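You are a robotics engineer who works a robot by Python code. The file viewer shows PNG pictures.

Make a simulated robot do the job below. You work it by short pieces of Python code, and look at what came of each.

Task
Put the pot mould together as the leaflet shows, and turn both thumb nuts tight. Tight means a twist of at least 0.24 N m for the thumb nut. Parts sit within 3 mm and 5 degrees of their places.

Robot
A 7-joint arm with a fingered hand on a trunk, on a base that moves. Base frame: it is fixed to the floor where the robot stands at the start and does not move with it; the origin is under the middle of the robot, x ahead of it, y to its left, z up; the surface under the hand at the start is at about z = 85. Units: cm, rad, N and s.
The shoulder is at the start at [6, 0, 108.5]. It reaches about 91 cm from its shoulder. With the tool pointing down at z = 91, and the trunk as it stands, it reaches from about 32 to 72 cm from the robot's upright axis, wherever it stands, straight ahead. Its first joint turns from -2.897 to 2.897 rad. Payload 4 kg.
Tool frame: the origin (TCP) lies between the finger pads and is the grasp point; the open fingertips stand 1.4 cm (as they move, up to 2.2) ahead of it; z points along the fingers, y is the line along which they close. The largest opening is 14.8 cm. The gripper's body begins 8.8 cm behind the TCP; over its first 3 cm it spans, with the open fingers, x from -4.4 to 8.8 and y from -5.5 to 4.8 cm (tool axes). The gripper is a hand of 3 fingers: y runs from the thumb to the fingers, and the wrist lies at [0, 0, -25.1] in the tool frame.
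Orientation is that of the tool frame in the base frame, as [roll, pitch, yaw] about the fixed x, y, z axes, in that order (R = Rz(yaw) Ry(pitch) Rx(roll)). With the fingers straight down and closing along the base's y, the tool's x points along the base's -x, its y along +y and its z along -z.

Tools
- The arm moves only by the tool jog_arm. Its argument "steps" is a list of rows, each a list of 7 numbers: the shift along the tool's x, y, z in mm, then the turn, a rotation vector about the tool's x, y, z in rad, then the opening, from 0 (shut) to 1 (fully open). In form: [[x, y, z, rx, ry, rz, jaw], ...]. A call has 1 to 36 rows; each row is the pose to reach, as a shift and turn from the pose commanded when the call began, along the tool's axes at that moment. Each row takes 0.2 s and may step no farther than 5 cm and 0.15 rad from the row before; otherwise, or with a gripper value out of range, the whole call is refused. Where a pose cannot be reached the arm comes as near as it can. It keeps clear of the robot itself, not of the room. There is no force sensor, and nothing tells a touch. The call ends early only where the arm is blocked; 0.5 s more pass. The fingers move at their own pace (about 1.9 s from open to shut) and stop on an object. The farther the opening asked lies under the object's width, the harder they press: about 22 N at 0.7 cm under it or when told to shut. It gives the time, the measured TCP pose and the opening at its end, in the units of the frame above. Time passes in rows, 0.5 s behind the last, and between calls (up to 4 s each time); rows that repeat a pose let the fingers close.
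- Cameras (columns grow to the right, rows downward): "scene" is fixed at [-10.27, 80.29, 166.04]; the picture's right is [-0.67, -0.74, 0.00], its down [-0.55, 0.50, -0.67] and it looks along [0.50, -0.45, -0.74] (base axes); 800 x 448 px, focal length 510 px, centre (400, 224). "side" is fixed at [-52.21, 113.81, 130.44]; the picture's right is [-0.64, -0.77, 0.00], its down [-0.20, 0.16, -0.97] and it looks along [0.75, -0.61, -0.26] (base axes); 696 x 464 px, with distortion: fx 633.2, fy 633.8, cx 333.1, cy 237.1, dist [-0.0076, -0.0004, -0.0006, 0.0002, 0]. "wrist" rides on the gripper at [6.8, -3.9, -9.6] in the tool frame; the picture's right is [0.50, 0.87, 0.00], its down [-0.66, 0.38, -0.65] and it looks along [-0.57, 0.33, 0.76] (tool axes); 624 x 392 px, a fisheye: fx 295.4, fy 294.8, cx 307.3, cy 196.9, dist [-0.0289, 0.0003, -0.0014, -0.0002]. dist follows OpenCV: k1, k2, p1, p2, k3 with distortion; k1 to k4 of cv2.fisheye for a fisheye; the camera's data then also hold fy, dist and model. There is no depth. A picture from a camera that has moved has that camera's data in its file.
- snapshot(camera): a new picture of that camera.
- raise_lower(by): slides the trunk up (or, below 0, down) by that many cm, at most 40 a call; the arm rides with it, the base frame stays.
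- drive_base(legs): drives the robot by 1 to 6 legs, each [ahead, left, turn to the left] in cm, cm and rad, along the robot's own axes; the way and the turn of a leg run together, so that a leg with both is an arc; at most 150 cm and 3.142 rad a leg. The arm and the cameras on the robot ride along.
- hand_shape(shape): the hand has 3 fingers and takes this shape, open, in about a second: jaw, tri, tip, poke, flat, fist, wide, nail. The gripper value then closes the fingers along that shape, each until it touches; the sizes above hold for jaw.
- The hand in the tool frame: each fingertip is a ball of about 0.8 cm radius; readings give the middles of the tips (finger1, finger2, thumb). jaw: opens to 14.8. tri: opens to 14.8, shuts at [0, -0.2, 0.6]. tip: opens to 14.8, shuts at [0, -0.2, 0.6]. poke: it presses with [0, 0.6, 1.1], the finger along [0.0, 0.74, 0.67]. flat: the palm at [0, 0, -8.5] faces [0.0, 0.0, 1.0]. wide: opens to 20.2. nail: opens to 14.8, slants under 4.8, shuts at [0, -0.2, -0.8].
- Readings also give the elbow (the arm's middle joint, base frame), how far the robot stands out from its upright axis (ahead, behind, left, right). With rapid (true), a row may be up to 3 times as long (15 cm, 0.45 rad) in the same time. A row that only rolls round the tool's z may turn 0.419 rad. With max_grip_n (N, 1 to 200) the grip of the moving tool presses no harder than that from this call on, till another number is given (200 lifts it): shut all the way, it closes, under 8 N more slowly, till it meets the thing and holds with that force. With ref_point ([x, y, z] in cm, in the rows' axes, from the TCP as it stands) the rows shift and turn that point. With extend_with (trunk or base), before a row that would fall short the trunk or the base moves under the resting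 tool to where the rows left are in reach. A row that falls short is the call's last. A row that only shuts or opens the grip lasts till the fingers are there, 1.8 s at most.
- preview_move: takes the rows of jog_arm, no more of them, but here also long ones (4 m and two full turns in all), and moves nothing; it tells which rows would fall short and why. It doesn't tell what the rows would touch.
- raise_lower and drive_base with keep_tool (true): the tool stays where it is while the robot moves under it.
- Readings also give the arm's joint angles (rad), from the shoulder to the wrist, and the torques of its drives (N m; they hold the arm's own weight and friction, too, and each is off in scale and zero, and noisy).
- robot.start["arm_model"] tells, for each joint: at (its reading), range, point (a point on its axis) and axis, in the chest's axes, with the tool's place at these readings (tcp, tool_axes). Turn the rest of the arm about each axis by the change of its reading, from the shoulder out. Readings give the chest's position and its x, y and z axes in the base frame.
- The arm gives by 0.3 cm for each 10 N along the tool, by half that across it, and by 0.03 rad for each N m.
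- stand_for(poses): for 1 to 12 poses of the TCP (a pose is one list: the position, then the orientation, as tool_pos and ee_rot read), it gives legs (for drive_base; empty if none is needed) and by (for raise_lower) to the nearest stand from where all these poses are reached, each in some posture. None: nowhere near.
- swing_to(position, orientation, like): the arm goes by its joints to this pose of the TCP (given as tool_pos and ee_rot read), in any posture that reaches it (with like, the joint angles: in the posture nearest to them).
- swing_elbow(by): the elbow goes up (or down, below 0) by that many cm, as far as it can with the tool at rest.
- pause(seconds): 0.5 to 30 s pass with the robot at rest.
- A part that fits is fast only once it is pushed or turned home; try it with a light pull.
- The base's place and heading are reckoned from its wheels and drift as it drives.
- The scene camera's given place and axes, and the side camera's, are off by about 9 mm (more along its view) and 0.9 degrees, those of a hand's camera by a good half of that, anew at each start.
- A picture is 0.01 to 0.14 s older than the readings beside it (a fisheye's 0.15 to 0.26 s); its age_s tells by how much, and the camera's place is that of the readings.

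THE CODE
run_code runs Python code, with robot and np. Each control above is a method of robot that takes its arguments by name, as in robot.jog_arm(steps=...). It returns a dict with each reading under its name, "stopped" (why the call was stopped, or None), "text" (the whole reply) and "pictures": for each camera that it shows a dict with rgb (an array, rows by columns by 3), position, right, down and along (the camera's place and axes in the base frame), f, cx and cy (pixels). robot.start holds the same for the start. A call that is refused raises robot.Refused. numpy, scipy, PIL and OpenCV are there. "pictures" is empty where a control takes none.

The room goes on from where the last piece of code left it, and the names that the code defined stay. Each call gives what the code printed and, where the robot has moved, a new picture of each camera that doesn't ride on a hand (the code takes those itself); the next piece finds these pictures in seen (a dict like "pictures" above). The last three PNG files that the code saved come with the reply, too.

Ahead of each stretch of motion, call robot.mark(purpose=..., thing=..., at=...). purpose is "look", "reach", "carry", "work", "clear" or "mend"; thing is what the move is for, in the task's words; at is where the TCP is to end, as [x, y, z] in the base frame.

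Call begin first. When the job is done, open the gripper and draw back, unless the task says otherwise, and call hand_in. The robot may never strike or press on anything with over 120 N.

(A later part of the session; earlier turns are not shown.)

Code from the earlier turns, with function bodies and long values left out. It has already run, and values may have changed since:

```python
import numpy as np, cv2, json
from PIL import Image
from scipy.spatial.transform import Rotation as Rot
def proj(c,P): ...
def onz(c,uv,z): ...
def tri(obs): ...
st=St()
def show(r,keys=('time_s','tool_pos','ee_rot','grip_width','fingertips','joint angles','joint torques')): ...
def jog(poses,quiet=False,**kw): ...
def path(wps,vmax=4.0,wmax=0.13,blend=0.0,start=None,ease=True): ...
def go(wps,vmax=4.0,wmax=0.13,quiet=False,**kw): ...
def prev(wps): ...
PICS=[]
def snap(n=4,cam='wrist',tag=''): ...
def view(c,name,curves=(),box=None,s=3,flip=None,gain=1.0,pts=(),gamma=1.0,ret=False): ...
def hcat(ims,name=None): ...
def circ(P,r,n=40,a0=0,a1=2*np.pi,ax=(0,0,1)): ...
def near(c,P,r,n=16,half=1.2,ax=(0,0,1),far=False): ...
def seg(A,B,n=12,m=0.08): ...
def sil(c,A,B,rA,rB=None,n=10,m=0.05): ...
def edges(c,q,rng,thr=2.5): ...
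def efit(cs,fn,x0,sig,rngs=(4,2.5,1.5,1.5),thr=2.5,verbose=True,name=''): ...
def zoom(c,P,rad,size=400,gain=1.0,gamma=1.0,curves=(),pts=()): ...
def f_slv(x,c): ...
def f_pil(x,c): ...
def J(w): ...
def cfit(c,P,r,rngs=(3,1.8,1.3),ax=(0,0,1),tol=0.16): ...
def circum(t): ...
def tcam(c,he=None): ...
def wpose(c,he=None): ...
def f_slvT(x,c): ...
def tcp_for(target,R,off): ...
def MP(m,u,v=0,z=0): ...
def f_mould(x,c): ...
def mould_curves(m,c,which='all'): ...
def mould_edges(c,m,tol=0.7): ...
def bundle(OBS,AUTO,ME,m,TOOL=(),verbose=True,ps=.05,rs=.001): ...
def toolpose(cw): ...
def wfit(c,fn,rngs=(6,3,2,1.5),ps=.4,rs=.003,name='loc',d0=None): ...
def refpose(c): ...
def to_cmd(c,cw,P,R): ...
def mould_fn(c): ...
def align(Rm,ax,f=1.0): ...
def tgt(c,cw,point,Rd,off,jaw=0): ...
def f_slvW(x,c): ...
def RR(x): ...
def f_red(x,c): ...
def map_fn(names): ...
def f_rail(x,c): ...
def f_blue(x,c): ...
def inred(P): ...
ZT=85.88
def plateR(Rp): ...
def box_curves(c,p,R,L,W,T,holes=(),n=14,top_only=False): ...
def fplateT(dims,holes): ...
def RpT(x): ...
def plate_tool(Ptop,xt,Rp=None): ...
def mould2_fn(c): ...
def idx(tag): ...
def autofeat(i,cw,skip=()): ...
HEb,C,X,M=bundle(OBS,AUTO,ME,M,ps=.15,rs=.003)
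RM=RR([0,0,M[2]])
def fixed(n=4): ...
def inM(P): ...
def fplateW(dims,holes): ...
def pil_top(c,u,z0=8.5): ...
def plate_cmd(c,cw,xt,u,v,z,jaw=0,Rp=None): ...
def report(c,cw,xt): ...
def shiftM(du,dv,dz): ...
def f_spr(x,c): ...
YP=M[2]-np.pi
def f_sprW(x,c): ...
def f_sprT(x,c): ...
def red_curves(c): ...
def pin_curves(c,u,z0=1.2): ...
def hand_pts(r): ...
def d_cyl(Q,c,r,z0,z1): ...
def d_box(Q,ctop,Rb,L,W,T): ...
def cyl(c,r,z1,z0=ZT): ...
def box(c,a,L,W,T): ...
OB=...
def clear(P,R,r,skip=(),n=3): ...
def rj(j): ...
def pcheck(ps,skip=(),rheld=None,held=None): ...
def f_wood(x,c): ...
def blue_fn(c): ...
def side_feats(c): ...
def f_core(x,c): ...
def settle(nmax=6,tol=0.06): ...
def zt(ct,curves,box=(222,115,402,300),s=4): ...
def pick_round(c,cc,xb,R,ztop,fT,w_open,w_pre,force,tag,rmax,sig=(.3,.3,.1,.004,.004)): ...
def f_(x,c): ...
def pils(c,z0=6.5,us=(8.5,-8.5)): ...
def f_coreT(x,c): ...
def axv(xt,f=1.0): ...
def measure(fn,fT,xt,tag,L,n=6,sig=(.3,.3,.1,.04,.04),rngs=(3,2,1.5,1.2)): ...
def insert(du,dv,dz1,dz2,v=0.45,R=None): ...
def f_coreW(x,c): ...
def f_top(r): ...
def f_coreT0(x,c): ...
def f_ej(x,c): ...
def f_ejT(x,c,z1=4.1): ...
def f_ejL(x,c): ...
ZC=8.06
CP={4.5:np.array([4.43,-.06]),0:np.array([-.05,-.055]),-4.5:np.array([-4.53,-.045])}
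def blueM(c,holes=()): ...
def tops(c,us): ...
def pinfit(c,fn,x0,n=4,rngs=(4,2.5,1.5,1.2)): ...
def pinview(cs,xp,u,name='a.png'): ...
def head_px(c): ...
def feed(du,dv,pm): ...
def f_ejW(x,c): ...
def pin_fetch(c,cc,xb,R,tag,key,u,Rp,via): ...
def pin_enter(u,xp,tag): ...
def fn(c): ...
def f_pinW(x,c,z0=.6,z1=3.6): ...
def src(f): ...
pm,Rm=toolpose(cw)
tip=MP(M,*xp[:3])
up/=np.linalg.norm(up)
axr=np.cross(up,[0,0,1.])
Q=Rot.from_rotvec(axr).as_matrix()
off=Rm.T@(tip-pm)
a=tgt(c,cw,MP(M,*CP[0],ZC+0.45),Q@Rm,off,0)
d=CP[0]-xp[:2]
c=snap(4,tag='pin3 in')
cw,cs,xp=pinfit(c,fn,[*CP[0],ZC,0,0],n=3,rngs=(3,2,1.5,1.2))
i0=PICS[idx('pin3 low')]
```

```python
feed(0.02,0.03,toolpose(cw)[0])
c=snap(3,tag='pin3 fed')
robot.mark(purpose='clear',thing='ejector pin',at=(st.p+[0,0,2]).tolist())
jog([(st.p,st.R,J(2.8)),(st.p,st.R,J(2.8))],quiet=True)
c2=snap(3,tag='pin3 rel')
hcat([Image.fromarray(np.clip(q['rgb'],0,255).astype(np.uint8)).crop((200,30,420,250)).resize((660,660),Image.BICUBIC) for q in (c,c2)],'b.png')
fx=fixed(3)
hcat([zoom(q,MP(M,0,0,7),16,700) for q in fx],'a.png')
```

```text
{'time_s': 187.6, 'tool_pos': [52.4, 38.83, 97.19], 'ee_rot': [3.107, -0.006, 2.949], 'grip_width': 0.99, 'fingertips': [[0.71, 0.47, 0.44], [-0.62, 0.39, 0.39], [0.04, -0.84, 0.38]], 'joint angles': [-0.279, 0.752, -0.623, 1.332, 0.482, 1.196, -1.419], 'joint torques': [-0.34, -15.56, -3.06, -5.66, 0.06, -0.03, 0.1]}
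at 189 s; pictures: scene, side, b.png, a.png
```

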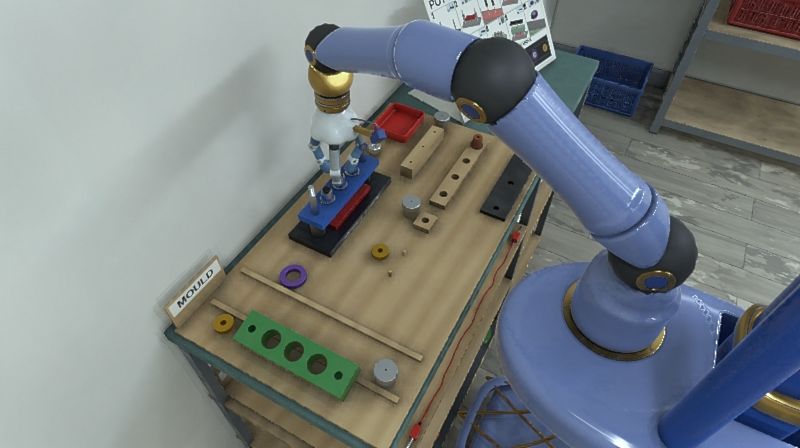

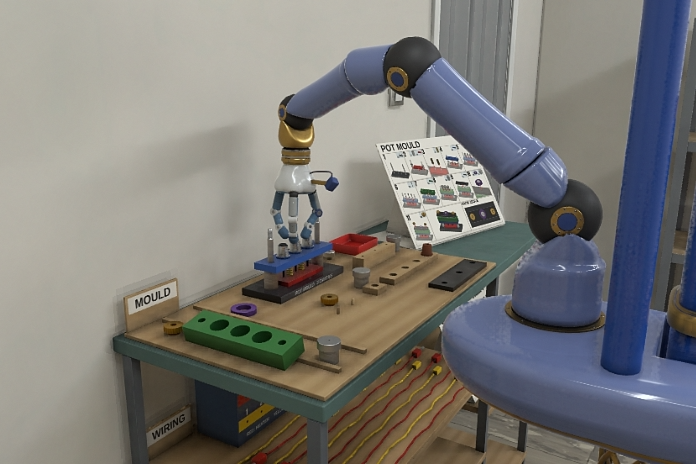

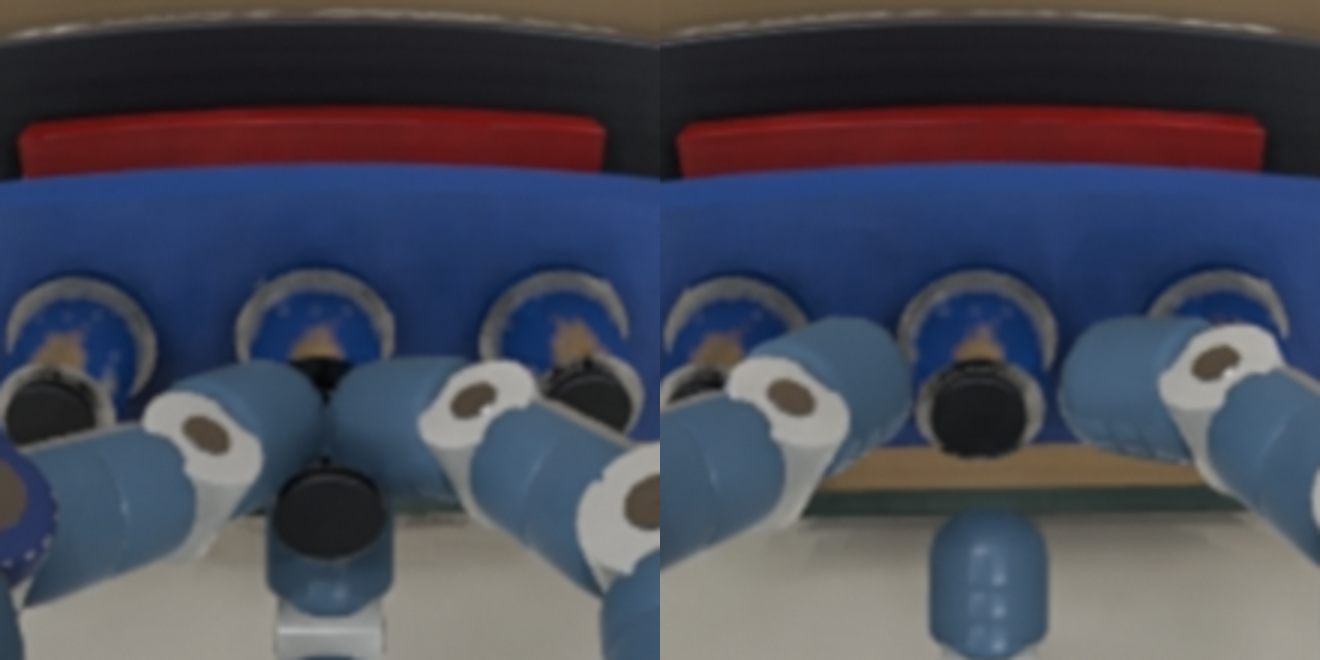

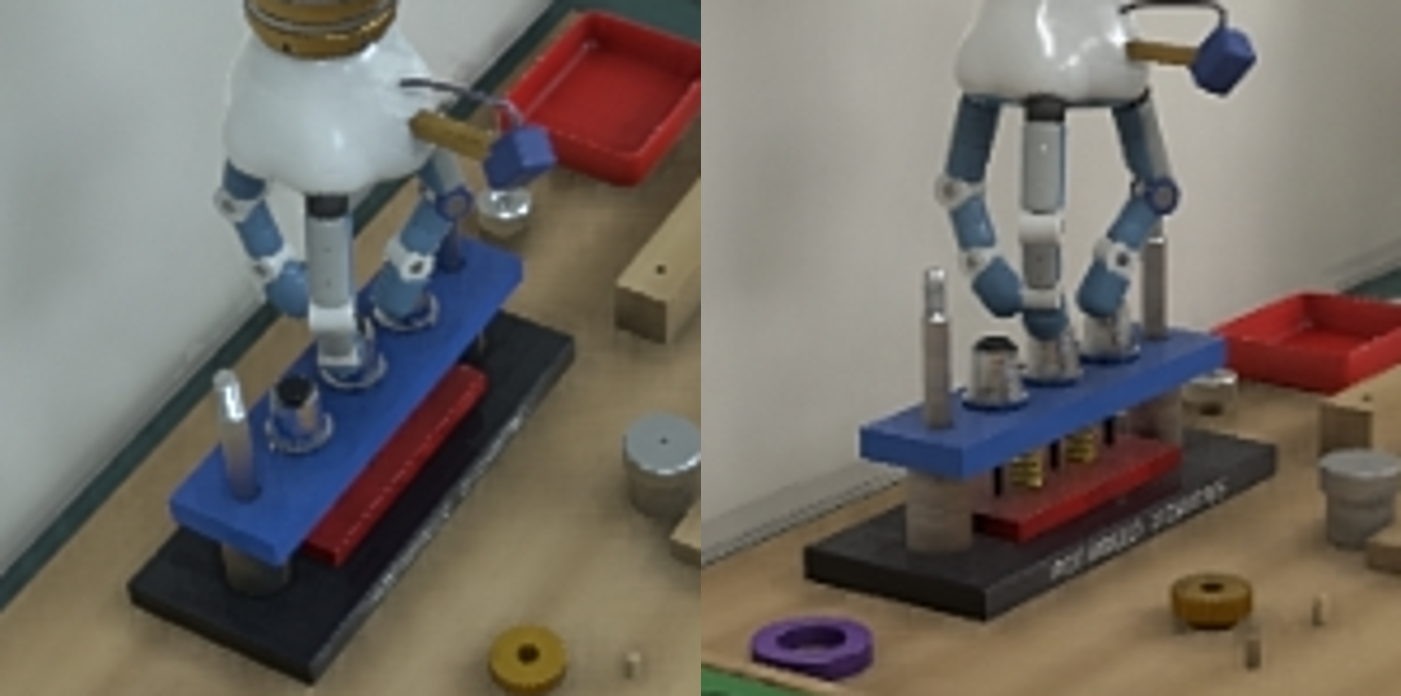

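```python
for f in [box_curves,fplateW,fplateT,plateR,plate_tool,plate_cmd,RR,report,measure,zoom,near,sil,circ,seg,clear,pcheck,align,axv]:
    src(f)
print(RpT, {k:np.round(v,2) for k,v in X.items()})
print(OB.keys())
fx=fixed(6)
G0=np.mean([X['grn_h1'],X['grn_h5']],0)
hcat([zoom(q,G0,28,900) for q in fx],'a.png')
hcat([zoom(C[10],G0,28,900)],'b.png')
```

```text
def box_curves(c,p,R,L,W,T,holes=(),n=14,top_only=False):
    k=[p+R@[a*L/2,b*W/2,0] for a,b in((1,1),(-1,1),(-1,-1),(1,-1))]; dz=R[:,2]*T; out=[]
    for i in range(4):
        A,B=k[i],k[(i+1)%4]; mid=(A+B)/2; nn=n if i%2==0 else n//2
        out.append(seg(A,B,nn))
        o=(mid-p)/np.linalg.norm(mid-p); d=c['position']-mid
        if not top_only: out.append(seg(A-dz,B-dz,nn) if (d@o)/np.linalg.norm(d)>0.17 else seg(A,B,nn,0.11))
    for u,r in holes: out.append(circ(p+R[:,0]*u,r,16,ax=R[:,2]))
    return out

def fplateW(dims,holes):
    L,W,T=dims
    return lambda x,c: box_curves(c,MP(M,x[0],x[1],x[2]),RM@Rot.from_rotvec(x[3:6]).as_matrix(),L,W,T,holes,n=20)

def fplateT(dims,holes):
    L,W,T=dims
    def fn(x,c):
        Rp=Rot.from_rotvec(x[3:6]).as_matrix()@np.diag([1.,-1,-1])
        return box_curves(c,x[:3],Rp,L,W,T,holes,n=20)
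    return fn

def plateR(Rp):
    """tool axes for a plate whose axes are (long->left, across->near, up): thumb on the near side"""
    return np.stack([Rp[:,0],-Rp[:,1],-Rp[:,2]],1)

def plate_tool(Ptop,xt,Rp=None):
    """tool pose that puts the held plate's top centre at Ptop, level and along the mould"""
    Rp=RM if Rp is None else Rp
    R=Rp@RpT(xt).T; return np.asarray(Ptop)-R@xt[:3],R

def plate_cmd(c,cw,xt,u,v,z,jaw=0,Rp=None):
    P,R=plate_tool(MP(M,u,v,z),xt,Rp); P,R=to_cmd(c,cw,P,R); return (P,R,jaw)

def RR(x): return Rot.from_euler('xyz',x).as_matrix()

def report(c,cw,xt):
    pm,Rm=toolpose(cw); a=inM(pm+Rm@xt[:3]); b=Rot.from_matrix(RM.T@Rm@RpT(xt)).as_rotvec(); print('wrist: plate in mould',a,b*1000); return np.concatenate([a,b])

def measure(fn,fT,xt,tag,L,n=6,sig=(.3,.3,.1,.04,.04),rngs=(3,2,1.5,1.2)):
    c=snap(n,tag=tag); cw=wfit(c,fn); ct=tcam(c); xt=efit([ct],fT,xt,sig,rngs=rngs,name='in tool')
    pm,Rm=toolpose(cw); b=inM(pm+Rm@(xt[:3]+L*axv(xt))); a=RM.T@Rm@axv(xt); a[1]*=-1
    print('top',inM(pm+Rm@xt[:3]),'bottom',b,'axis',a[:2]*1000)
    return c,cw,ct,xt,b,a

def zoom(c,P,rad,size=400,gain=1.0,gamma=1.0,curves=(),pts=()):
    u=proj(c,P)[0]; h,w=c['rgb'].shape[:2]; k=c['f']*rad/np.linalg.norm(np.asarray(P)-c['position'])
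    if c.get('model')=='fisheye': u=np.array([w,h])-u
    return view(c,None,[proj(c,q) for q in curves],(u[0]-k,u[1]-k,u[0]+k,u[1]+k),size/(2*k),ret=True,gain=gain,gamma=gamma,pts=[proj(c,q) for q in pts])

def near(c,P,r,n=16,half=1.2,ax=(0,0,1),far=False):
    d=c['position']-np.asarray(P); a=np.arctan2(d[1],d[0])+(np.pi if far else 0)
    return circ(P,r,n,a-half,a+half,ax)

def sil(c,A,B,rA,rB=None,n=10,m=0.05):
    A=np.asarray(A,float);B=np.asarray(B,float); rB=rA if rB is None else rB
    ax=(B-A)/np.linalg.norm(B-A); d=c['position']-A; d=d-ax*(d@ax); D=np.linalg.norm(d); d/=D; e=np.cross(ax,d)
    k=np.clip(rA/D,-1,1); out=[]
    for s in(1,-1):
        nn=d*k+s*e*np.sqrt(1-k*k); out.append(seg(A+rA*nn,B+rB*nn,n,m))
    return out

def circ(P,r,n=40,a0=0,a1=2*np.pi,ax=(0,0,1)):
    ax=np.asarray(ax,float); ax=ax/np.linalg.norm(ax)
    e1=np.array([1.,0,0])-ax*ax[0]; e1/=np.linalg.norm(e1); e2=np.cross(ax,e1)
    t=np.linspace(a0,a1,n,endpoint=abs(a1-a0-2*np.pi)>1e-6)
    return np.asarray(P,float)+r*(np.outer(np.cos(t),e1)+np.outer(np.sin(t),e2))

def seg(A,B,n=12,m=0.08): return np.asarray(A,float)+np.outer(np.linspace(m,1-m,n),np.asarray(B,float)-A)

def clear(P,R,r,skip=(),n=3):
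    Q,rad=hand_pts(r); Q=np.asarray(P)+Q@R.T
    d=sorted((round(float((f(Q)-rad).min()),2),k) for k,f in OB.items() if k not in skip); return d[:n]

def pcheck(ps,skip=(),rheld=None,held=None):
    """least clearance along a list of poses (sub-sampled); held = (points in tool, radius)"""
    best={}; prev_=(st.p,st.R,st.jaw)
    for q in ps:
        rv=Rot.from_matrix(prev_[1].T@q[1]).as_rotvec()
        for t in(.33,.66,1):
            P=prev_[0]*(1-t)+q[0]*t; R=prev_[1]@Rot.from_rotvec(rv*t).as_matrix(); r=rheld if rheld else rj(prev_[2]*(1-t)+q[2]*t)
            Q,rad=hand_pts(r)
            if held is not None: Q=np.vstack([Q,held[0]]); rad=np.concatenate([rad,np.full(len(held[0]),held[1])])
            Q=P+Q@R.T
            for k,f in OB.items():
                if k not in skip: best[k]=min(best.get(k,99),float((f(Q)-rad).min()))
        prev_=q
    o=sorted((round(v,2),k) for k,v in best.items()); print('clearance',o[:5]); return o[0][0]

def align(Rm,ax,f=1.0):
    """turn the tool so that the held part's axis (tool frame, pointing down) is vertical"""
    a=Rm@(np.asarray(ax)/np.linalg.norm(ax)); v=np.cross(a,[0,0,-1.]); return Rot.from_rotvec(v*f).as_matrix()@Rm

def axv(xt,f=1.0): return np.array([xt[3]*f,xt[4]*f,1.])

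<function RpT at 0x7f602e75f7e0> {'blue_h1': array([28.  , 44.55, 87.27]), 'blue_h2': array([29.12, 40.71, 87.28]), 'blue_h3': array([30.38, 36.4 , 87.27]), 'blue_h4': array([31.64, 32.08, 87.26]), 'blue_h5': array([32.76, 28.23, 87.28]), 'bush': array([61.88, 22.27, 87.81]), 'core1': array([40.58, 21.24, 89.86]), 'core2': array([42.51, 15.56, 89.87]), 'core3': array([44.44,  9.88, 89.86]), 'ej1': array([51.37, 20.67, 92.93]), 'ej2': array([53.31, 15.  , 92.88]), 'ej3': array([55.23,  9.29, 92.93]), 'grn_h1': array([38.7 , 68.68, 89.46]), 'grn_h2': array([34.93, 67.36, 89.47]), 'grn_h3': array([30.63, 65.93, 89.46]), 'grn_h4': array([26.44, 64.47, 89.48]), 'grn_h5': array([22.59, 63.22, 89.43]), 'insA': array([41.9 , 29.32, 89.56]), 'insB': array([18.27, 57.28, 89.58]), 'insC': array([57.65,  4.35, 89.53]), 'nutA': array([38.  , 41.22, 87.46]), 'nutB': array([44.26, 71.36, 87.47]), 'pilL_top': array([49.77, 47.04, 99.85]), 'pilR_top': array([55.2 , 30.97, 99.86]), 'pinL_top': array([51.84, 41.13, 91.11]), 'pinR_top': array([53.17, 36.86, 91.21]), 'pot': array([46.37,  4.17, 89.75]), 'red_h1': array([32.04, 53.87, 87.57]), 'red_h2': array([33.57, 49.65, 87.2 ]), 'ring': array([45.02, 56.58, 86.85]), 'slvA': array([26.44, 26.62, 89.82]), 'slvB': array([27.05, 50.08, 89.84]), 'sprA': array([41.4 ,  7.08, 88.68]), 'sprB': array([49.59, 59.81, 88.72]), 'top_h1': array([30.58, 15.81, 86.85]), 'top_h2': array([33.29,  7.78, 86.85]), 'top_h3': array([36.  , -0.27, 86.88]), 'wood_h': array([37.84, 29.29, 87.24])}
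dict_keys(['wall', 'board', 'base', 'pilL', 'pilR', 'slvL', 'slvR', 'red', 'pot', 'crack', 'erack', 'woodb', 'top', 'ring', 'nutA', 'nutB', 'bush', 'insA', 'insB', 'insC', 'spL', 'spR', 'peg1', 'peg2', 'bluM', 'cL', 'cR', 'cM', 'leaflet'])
at 189 s; pictures: a.png, b.png
```

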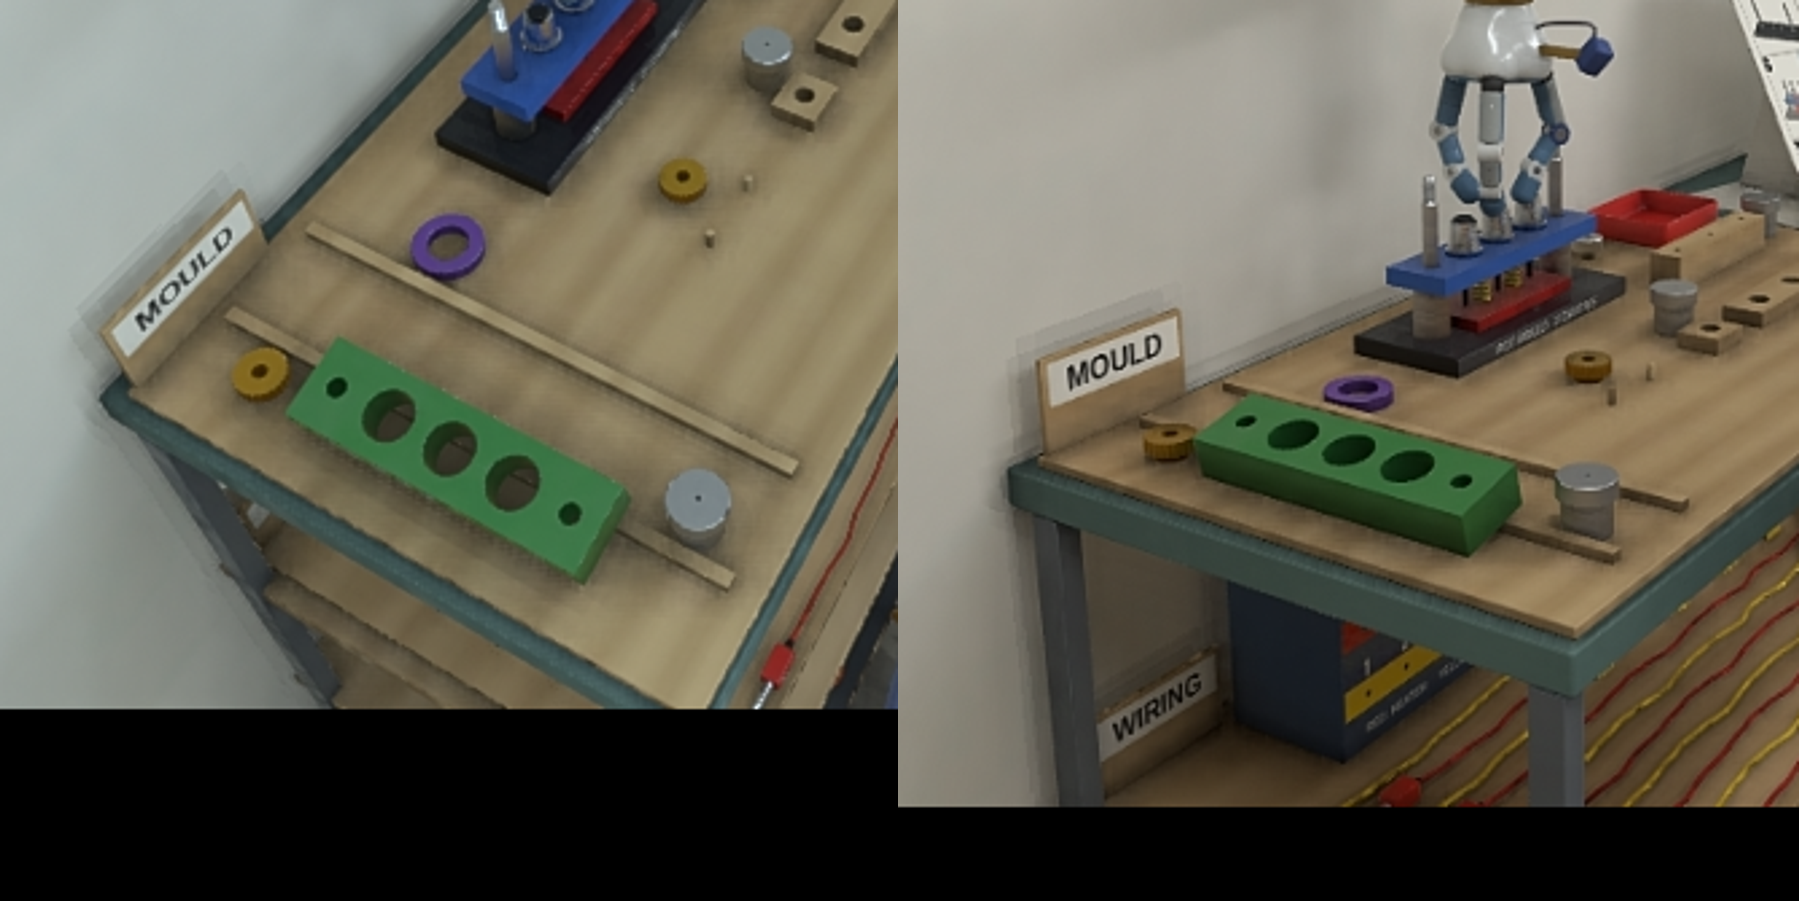

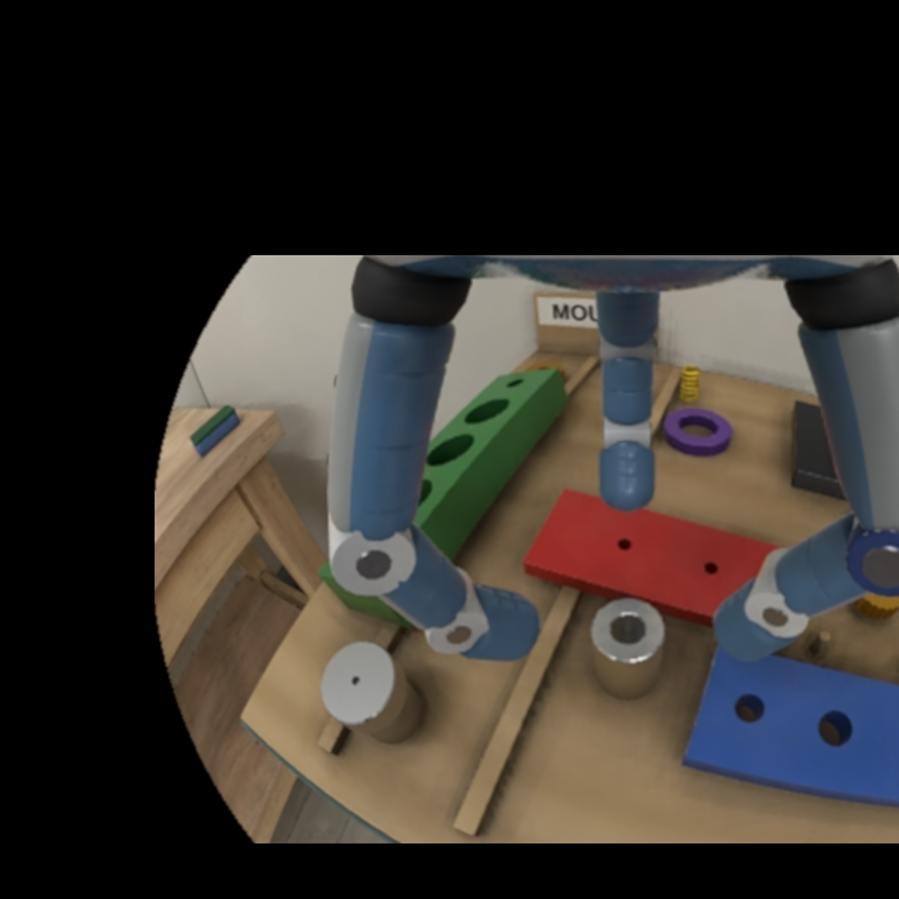

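```python
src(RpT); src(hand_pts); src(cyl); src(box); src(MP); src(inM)
g0=inM(G0); print(g0)
# plate axes: long -> toward wall (v), across -> left (u), up
Rg0=RM@Rot.from_rotvec([0,0,-np.pi/2]).as_matrix(); print(Rg0)
def f_grn(x,c):
    Rg=Rg0@Rot.from_rotvec(x[3:6]).as_matrix(); L,W,T,r1,r2,s=x[6:12]
    return box_curves(c,x[:3],Rg,L,W,T,[(8.5,r1),(-8.5,r1),(s,r2),(0,r2),(-s,r2)],n=20)
x0=[*G0,-0.25,0,0,21,5.6,2.9,.65,1.65,4.5]
xg=efit(fx,f_grn,x0,[.4,.4,.4,.15,.03,.03,.3,.3,.4,.1,.1,.1],rngs=(5,3,2,1.5,1.2),name='green')
hcat([zoom(q,G0,14,640,curves=f_grn(xg,q)) for q in fx+[C[10]]],'a.png')
```

```text
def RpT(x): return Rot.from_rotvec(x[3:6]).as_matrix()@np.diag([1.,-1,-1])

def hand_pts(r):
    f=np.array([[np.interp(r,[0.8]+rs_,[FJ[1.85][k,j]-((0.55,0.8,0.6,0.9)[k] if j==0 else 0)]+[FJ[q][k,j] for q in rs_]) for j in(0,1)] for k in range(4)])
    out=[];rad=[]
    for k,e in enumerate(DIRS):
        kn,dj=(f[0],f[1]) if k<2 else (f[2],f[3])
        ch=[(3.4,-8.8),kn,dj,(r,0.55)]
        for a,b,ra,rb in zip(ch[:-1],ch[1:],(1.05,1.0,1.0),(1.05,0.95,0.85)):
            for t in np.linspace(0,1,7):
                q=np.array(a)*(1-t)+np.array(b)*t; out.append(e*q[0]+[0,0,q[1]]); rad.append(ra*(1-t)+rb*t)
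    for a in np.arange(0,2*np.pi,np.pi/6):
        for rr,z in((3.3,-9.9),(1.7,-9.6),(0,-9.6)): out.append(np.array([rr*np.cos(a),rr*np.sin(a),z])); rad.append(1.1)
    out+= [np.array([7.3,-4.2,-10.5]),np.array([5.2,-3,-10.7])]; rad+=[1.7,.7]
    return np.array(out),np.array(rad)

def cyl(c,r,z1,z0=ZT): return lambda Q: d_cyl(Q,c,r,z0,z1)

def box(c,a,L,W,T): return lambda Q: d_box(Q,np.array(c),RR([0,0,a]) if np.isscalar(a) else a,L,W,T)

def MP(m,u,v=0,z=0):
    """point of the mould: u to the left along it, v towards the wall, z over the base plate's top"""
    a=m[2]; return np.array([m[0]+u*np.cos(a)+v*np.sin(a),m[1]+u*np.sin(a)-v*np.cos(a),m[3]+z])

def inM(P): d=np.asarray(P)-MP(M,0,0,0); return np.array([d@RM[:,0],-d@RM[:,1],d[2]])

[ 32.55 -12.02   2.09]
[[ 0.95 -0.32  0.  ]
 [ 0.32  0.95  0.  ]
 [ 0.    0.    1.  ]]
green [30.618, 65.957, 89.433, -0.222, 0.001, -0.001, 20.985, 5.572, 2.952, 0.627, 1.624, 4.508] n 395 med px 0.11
at 189 s; pictures: a.png
```

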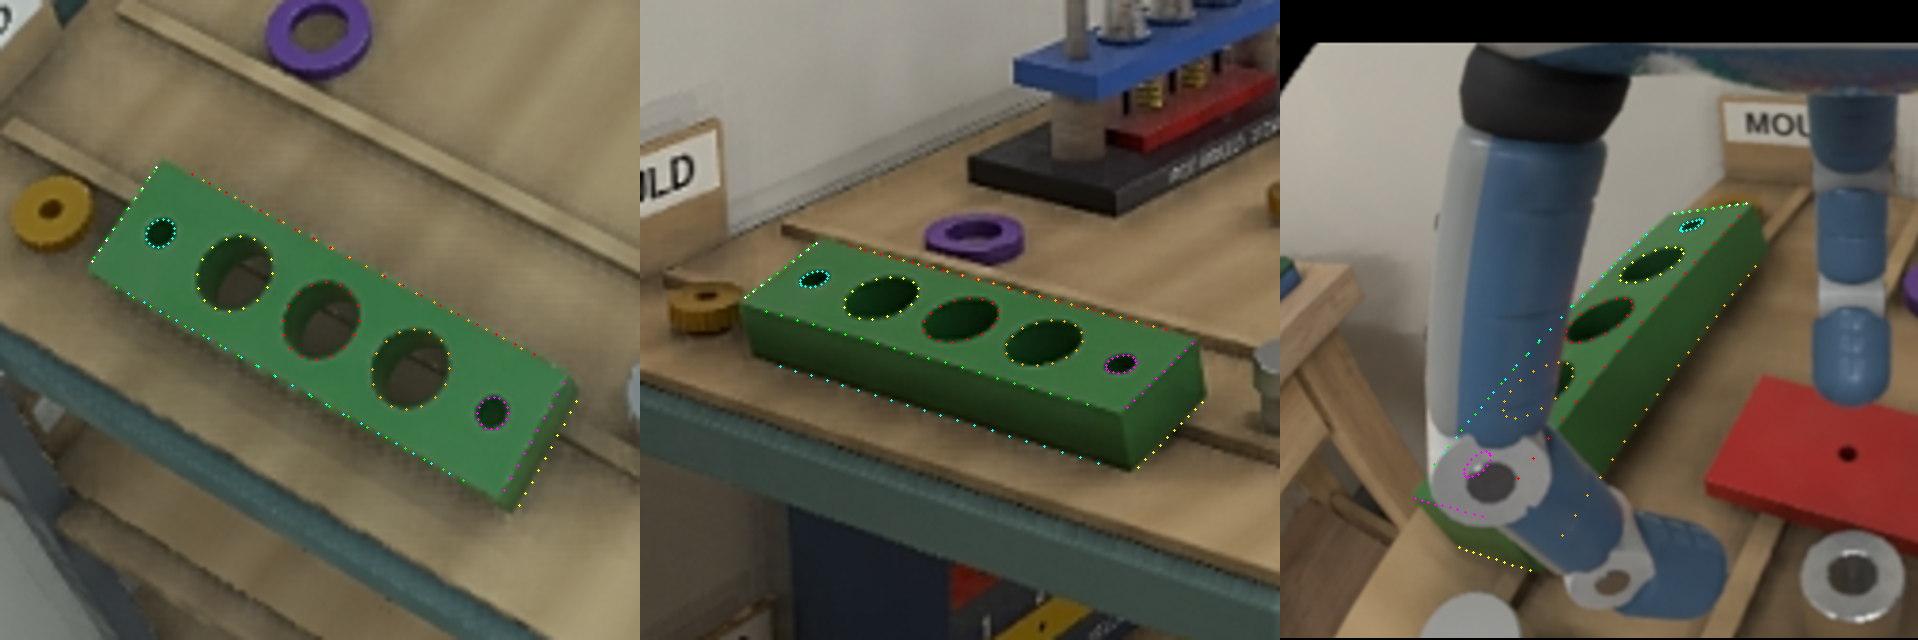

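```python
def f_rail(x,c):
    u,v0,v1,w,h=x[:5]; p=MP(M,u,(v0+v1)/2,ZT+h-M[3])
    return box_curves(c,p,Rg0@Rot.from_rotvec([0,0,x[5]]).as_matrix(),v1-v0,w,h,n=40)
S=fx[0]
for px in [(243,270),(421,358),(214,302),(397,400)]:
    print(inM(onz(S,px,ZT+.8)))
xr1=efit(fx,f_rail,[22.7,-29.5,7,.9,.8,0],[.5,1,1,.1,.1,.003],rngs=(3,2,1.5,1.2),name='rail1')
def f_rail2(x,c):
    cv=f_rail(x,c); out=[]
    for q in cv:
        vv=np.array([inM(a)[1] for a in q]); k=(vv<-24)|(vv>1)
        for kk in((vv<-24),(vv>1)):
            if kk.sum()>=2: out.append(q[kk])
    return out
xr2=efit(fx,f_rail2,[30.9,-29.5,7,.9,.8,0],[.5,1,1,.1,.1,.003],rngs=(3,2,1.5,1.2),name='rail2')
hcat([zoom(q,MP(M,28,-10,-1),24,960,curves=f_rail(xr1,q)+f_rail(xr2,q)) for q in fx],'a.png')
```

```text
[22.63  7.5  -0.68]
[ 22.53 -29.83  -0.68]
[30.6   7.4  -0.68]
[ 30.6  -29.77  -0.68]
rail1 [22.563, -29.95, 6.789, 0.967, 0.79, -0.0] n 403 med px 0.12
rail2 [30.548, -29.946, 6.934, 0.966, 0.748, 0.0] n 179 med px 0.22
at 189 s; pictures: a.png
```

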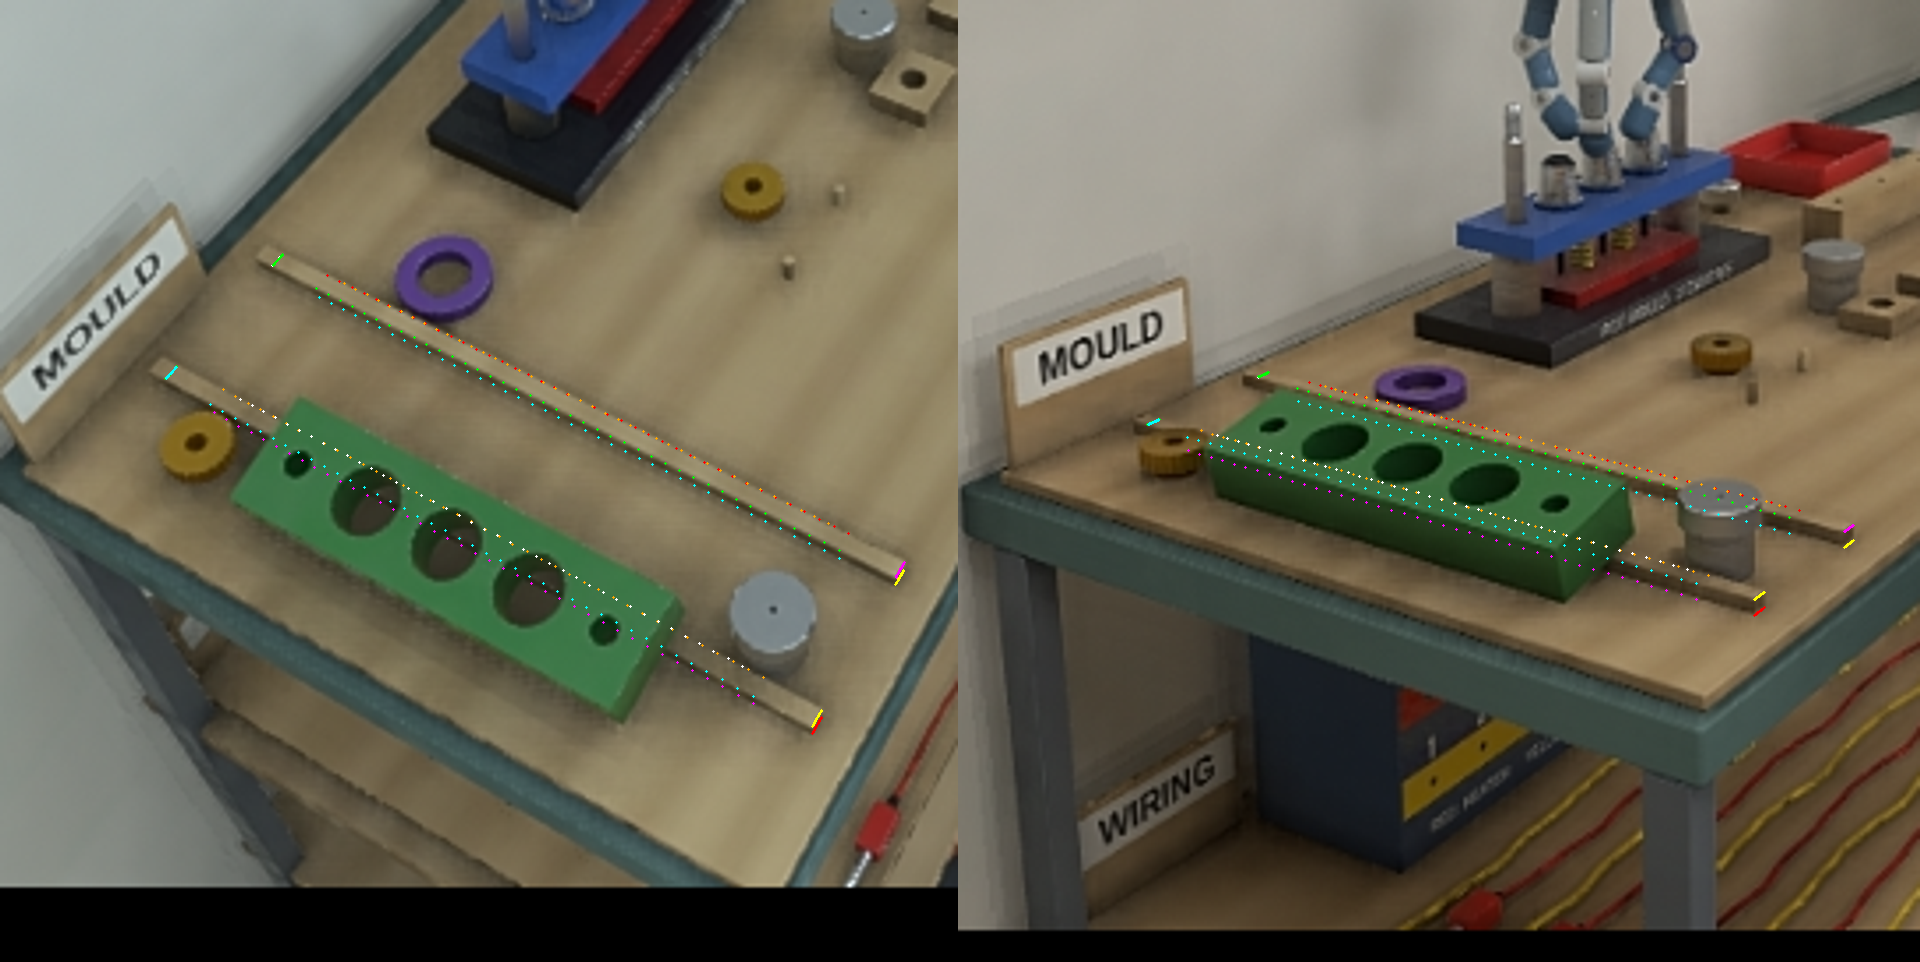

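```python
Rg=Rg0@Rot.from_rotvec(xg[3:6]).as_matrix(); GT=xg[:3].copy()
OB['rail1']=box(MP(M,22.56,-11,ZT+.8-M[3]),Rg0,38,1.0,.8); OB['rail2']=box(MP(M,30.55,-11,ZT+.8-M[3]),Rg0,38,1.0,.8)
OB['green']=box(GT,Rg,21,5.6,3.0)
Dd=fx[1]
for a,b in [((218,257),(178,280)),((163,305),(124,298)),((177,328),(127,331)),((227,275),(179,307))]:
    print(inM(tri([(S,a),(Dd,b)])) if False else '')
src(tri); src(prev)
```

```text
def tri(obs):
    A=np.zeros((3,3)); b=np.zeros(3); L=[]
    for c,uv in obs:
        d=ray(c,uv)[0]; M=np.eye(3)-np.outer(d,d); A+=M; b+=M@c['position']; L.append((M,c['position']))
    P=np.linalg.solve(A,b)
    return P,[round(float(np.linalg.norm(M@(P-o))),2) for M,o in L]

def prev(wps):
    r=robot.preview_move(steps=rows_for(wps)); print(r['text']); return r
at 189 s; pictures: none, as the robot has not moved
```

```python
for a,b in [((218,257),(178,280)),((163,305),(124,298)),((177,328),(127,331)),((227,275),(179,307))]:
    P,e=tri([(S,a),(Dd,b)]); print(inM(P),e)
OB['sign']=box(MP(M,32.5,9.6,6.0),RM,13,1.2,7.5)
# thumb on the high (right) side, fingers on the low (left) side
Rt=np.stack([-Rg[:,0],Rg[:,1],-Rg[:,2]],1); print(np.linalg.det(Rt), Rot.from_matrix(Rt).as_euler('xyz'), YP+np.pi/2)
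offG=np.array([0,-1.35,-0.55]); Pg=tcp_for(GT,Rt,offG); jo=J(9.6)
print('clear at grasp',clear(Pg,Rt,rj(jo),n=5))
Ppre=Pg-Rt[:,2]*5.0
w=[(st.p+[0,0,2.5],st.R,J(3.2)),(MP(M,3,-3,15.5),st.R,J(5)),(MP(M,24,-10,14),Rot.from_matrix([st.R,Rt]).mean([.3,.7]).as_matrix(),jo),(Ppre,Rt,jo)]
ps=path(w); print(len(ps)); pcheck(ps); prev(w+[(Pg,Rt,jo)])
```

```text
[25.02  9.51  4.75] [0.06, 0.06]
[36.94 10.63  4.67] [0.1, 0.1]
[37.5   9.71 -1.17] [0.03, 0.03]
[24.98  9.51 -0.75] [0.12, 0.12]
0.9999999999999999 [-2.92 -0.   -2.82] 0.3274304447688827
clear at grasp [(0.5, 'green'), (0.71, 'board'), (2.37, 'rail2'), (4.9, 'rail1'), (7.34, 'nutB')]
13
clearance [(1.17, 'cM'), (1.18, 'pilL'), (1.49, 'cR'), (1.62, 'cL'), (3.25, 'pilR')]
every row is in reach
fingertips at the last pose, as now bent (base frame): [[28.0, 67.3, 87.7], [31.6, 68.5, 87.7], [30.8, 64.9, 88.5]]
at 189 s; pictures: scene, side
```

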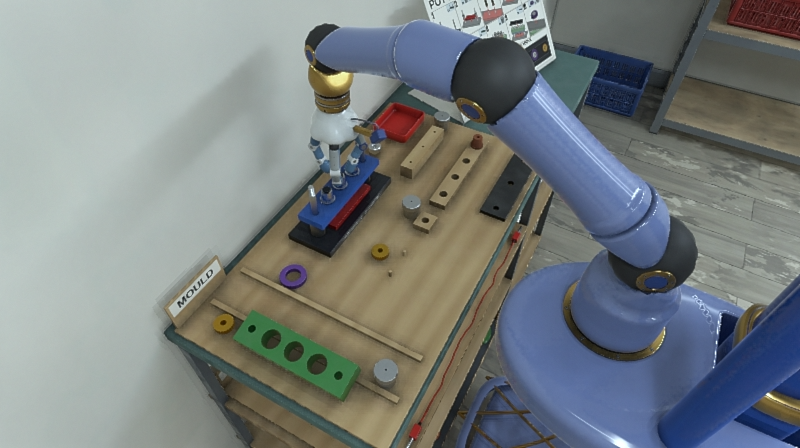

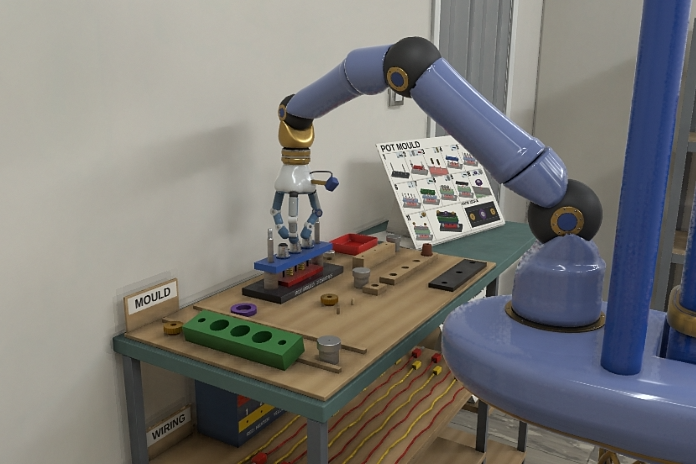

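```python
w=[(st.p+[0,0,2.5],st.R,J(3.2)),(MP(M,3,-3,16.2),st.R,J(5)),(MP(M,24,-10,14.5),Rot.from_matrix([st.R,Rt]).mean([.3,.7]).as_matrix(),jo),(Ppre,Rt,jo)]
pcheck(path(w))
robot.mark(purpose='reach',thing='green cavity plate',at=Pg.tolist())
go(w)
c=snap(5,tag='grn pre')
GD=(21.0,5.6,3.0); GH=[(8.5,.63),(-8.5,.63),(4.5,1.62),(0,1.62),(-4.5,1.62)]
fgW=lambda c: box_curves(c,GT,Rg,*GD,GH,n=20)
cw=wfit(c,fgW,rngs=(8,4,2,1.5))
hcat([view(cw,None,[proj(cw,q) for q in fgW(cw)],(0,0,624,392),2.2,ret=True)],'a.png')
print(Rot.from_matrix(Rt.T@toolpose(cw)[1]).as_rotvec(), Rt.T@(toolpose(cw)[0]-Ppre))
```

```text
clearance [(1.18, 'cM'), (1.5, 'cR'), (1.63, 'cL'), (1.78, 'pilL'), (3.25, 'pilR')]
{'time_s': 192.3, 'tool_pos': [29.74, 68.0, 93.57], 'ee_rot': [-2.914, -0.007, -2.816], 'grip_width': 9.61, 'fingertips': [[4.83, 2.79, 0.63], [-4.81, 2.69, 0.59], [0.03, -5.6, 0.64]], 'joint angles': [-0.99, 0.848, -0.517, 1.262, 0.211, 1.253, -1.028], 'joint torques': [0.3, -16.05, -2.78, -5.7, -0.08, 0.1, 0.04]} 
loc shift [0.12 0.13 0.03] rot [-0.74  4.67  0.84] n 167 med px 0.20 tcp(map) [29.72 68.1  93.41]
[ 0.    0.01 -0.  ] [0.17 0.03 0.06]
at 192 s; pictures: scene, side, a.png
```

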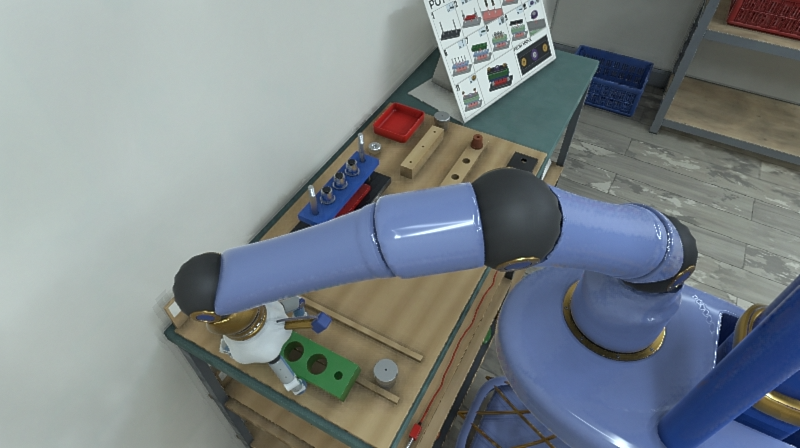

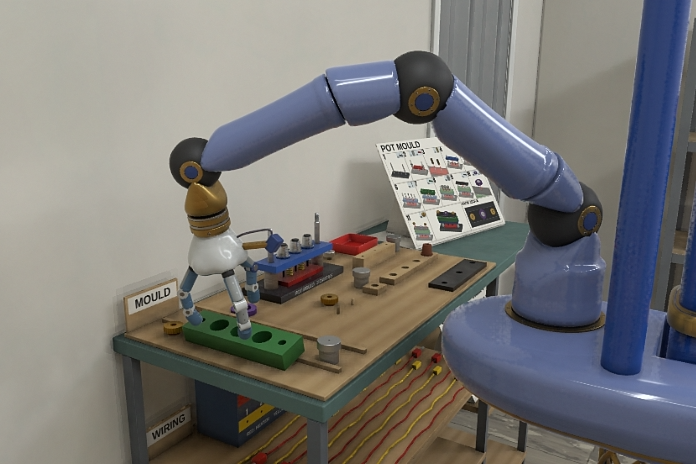

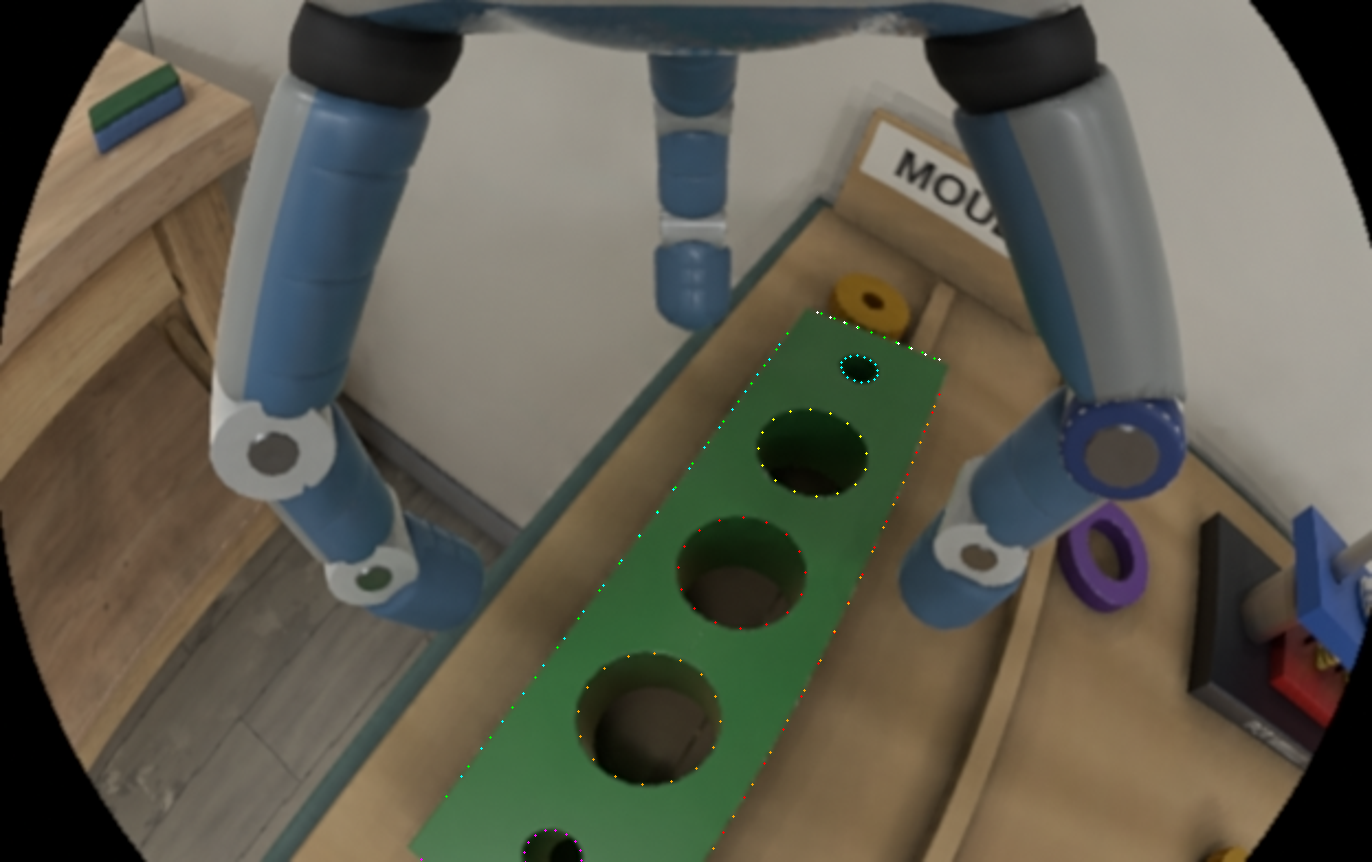

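```python
offG=np.array([0,-1.45,-0.55])
a=tgt(c,cw,GT,Rt,offG,jo)
jog(path([a],vmax=1.6),quiet=True)
c=snap(4,tag='grn at'); ct=tcam(c); fgT=fplateT(GD,GH)
xt=efit([ct],fgT,[*offG,0,0,0],[.3,.3,.2,.01,.01,.01],rngs=(6,3,2,1.5),name='in tool')
i1=view(ct,None,[proj(ct,q) for q in fgT(xt,ct)],(0,0,624,392),1.5,ret=True)
assert abs(xt[0])<.4 and abs(xt[1]+1.45)<.3 and abs(xt[2]+.55)<.3
r=jog([(st.p,st.R,J(8.6)),(st.p,st.R,0),(st.p,st.R,0)],max_grip_n=22); settle()
c=snap(4,tag='grn grip'); ct=tcam(c)
xt=efit([ct],fgT,xt,[.3,.3,.2,.03,.03,.03],rngs=(6,3,2,1.5),name='in tool')
hcat([i1,view(ct,None,[proj(ct,q) for q in fgT(xt,ct)],(0,0,624,392),1.5,ret=True)],'a.png')
ft=np.array(st.last['fingertips']); print('pad distances',np.abs(((ft-xt[:3])@RpT(xt))[:,1])-2.8)
```

```text
in tool [-0.129, -1.393, -0.222, 0.004, -0.0, -0.0] n 168 med px 0.24
Traceback (most recent call last):
  File "code93", line 7, in <module>
    assert abs(xt[0])<.4 and abs(xt[1]+1.45)<.3 and abs(xt[2]+.55)<.3
           ^^^^^^^^^^^^^^^^^^^^^^^^^^^^^^^^^^^^^^^^^^^^^^^^^^^^^^^^^^
AssertionError
at 194 s; pictures: scene, side
```

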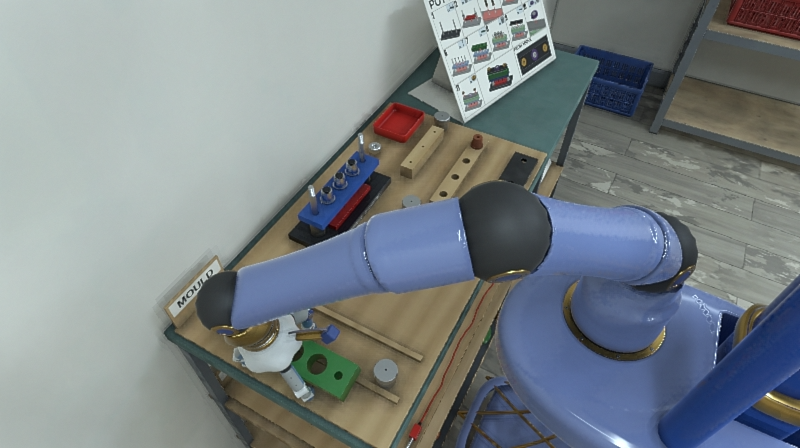

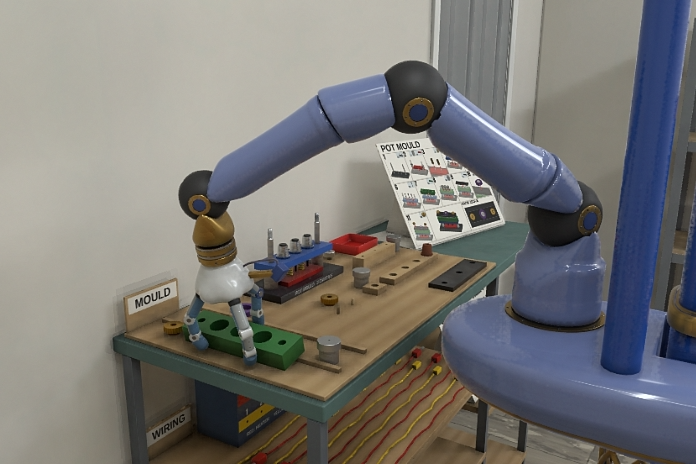

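```python
show(st.last); print(st.p, a[0])
hcat([view(ct,None,[proj(ct,q) for q in fgT(xt,ct)],(0,0,624,392),2.2,ret=True)],'a.png')
cw=wfit(c,fgW,rngs=(8,4,2,1.5)); print(clear(*toolpose(cw),rj(jo)))
```

```text
{'time_s': 193.6, 'tool_pos': [30.05, 66.97, 88.52], 'ee_rot': [-2.921, 0.0, -2.815], 'grip_width': 9.61, 'fingertips': [[4.83, 2.79, 0.63], [-4.78, 2.83, 0.6], [0.03, -5.6, 0.64]], 'joint angles': [-0.991, 0.895, -0.522, 1.347, 0.246, 1.122, -1.054], 'joint torques': [-0.56, -17.47, -3.2, -4.94, -0.14, 0.1, 0.07]} 
[30.26 67.12 88.65] [30.26 67.12 88.65]
loc shift [0.03 0.14 0.3 ] rot [ 0.15  1.36 -0.74] n 168 med px 0.27 tcp(map) [30.08 67.16 88.91]
[(0.54, 'green'), (1.03, 'board'), (2.56, 'rail2')]
at 194 s; pictures: a.png
```

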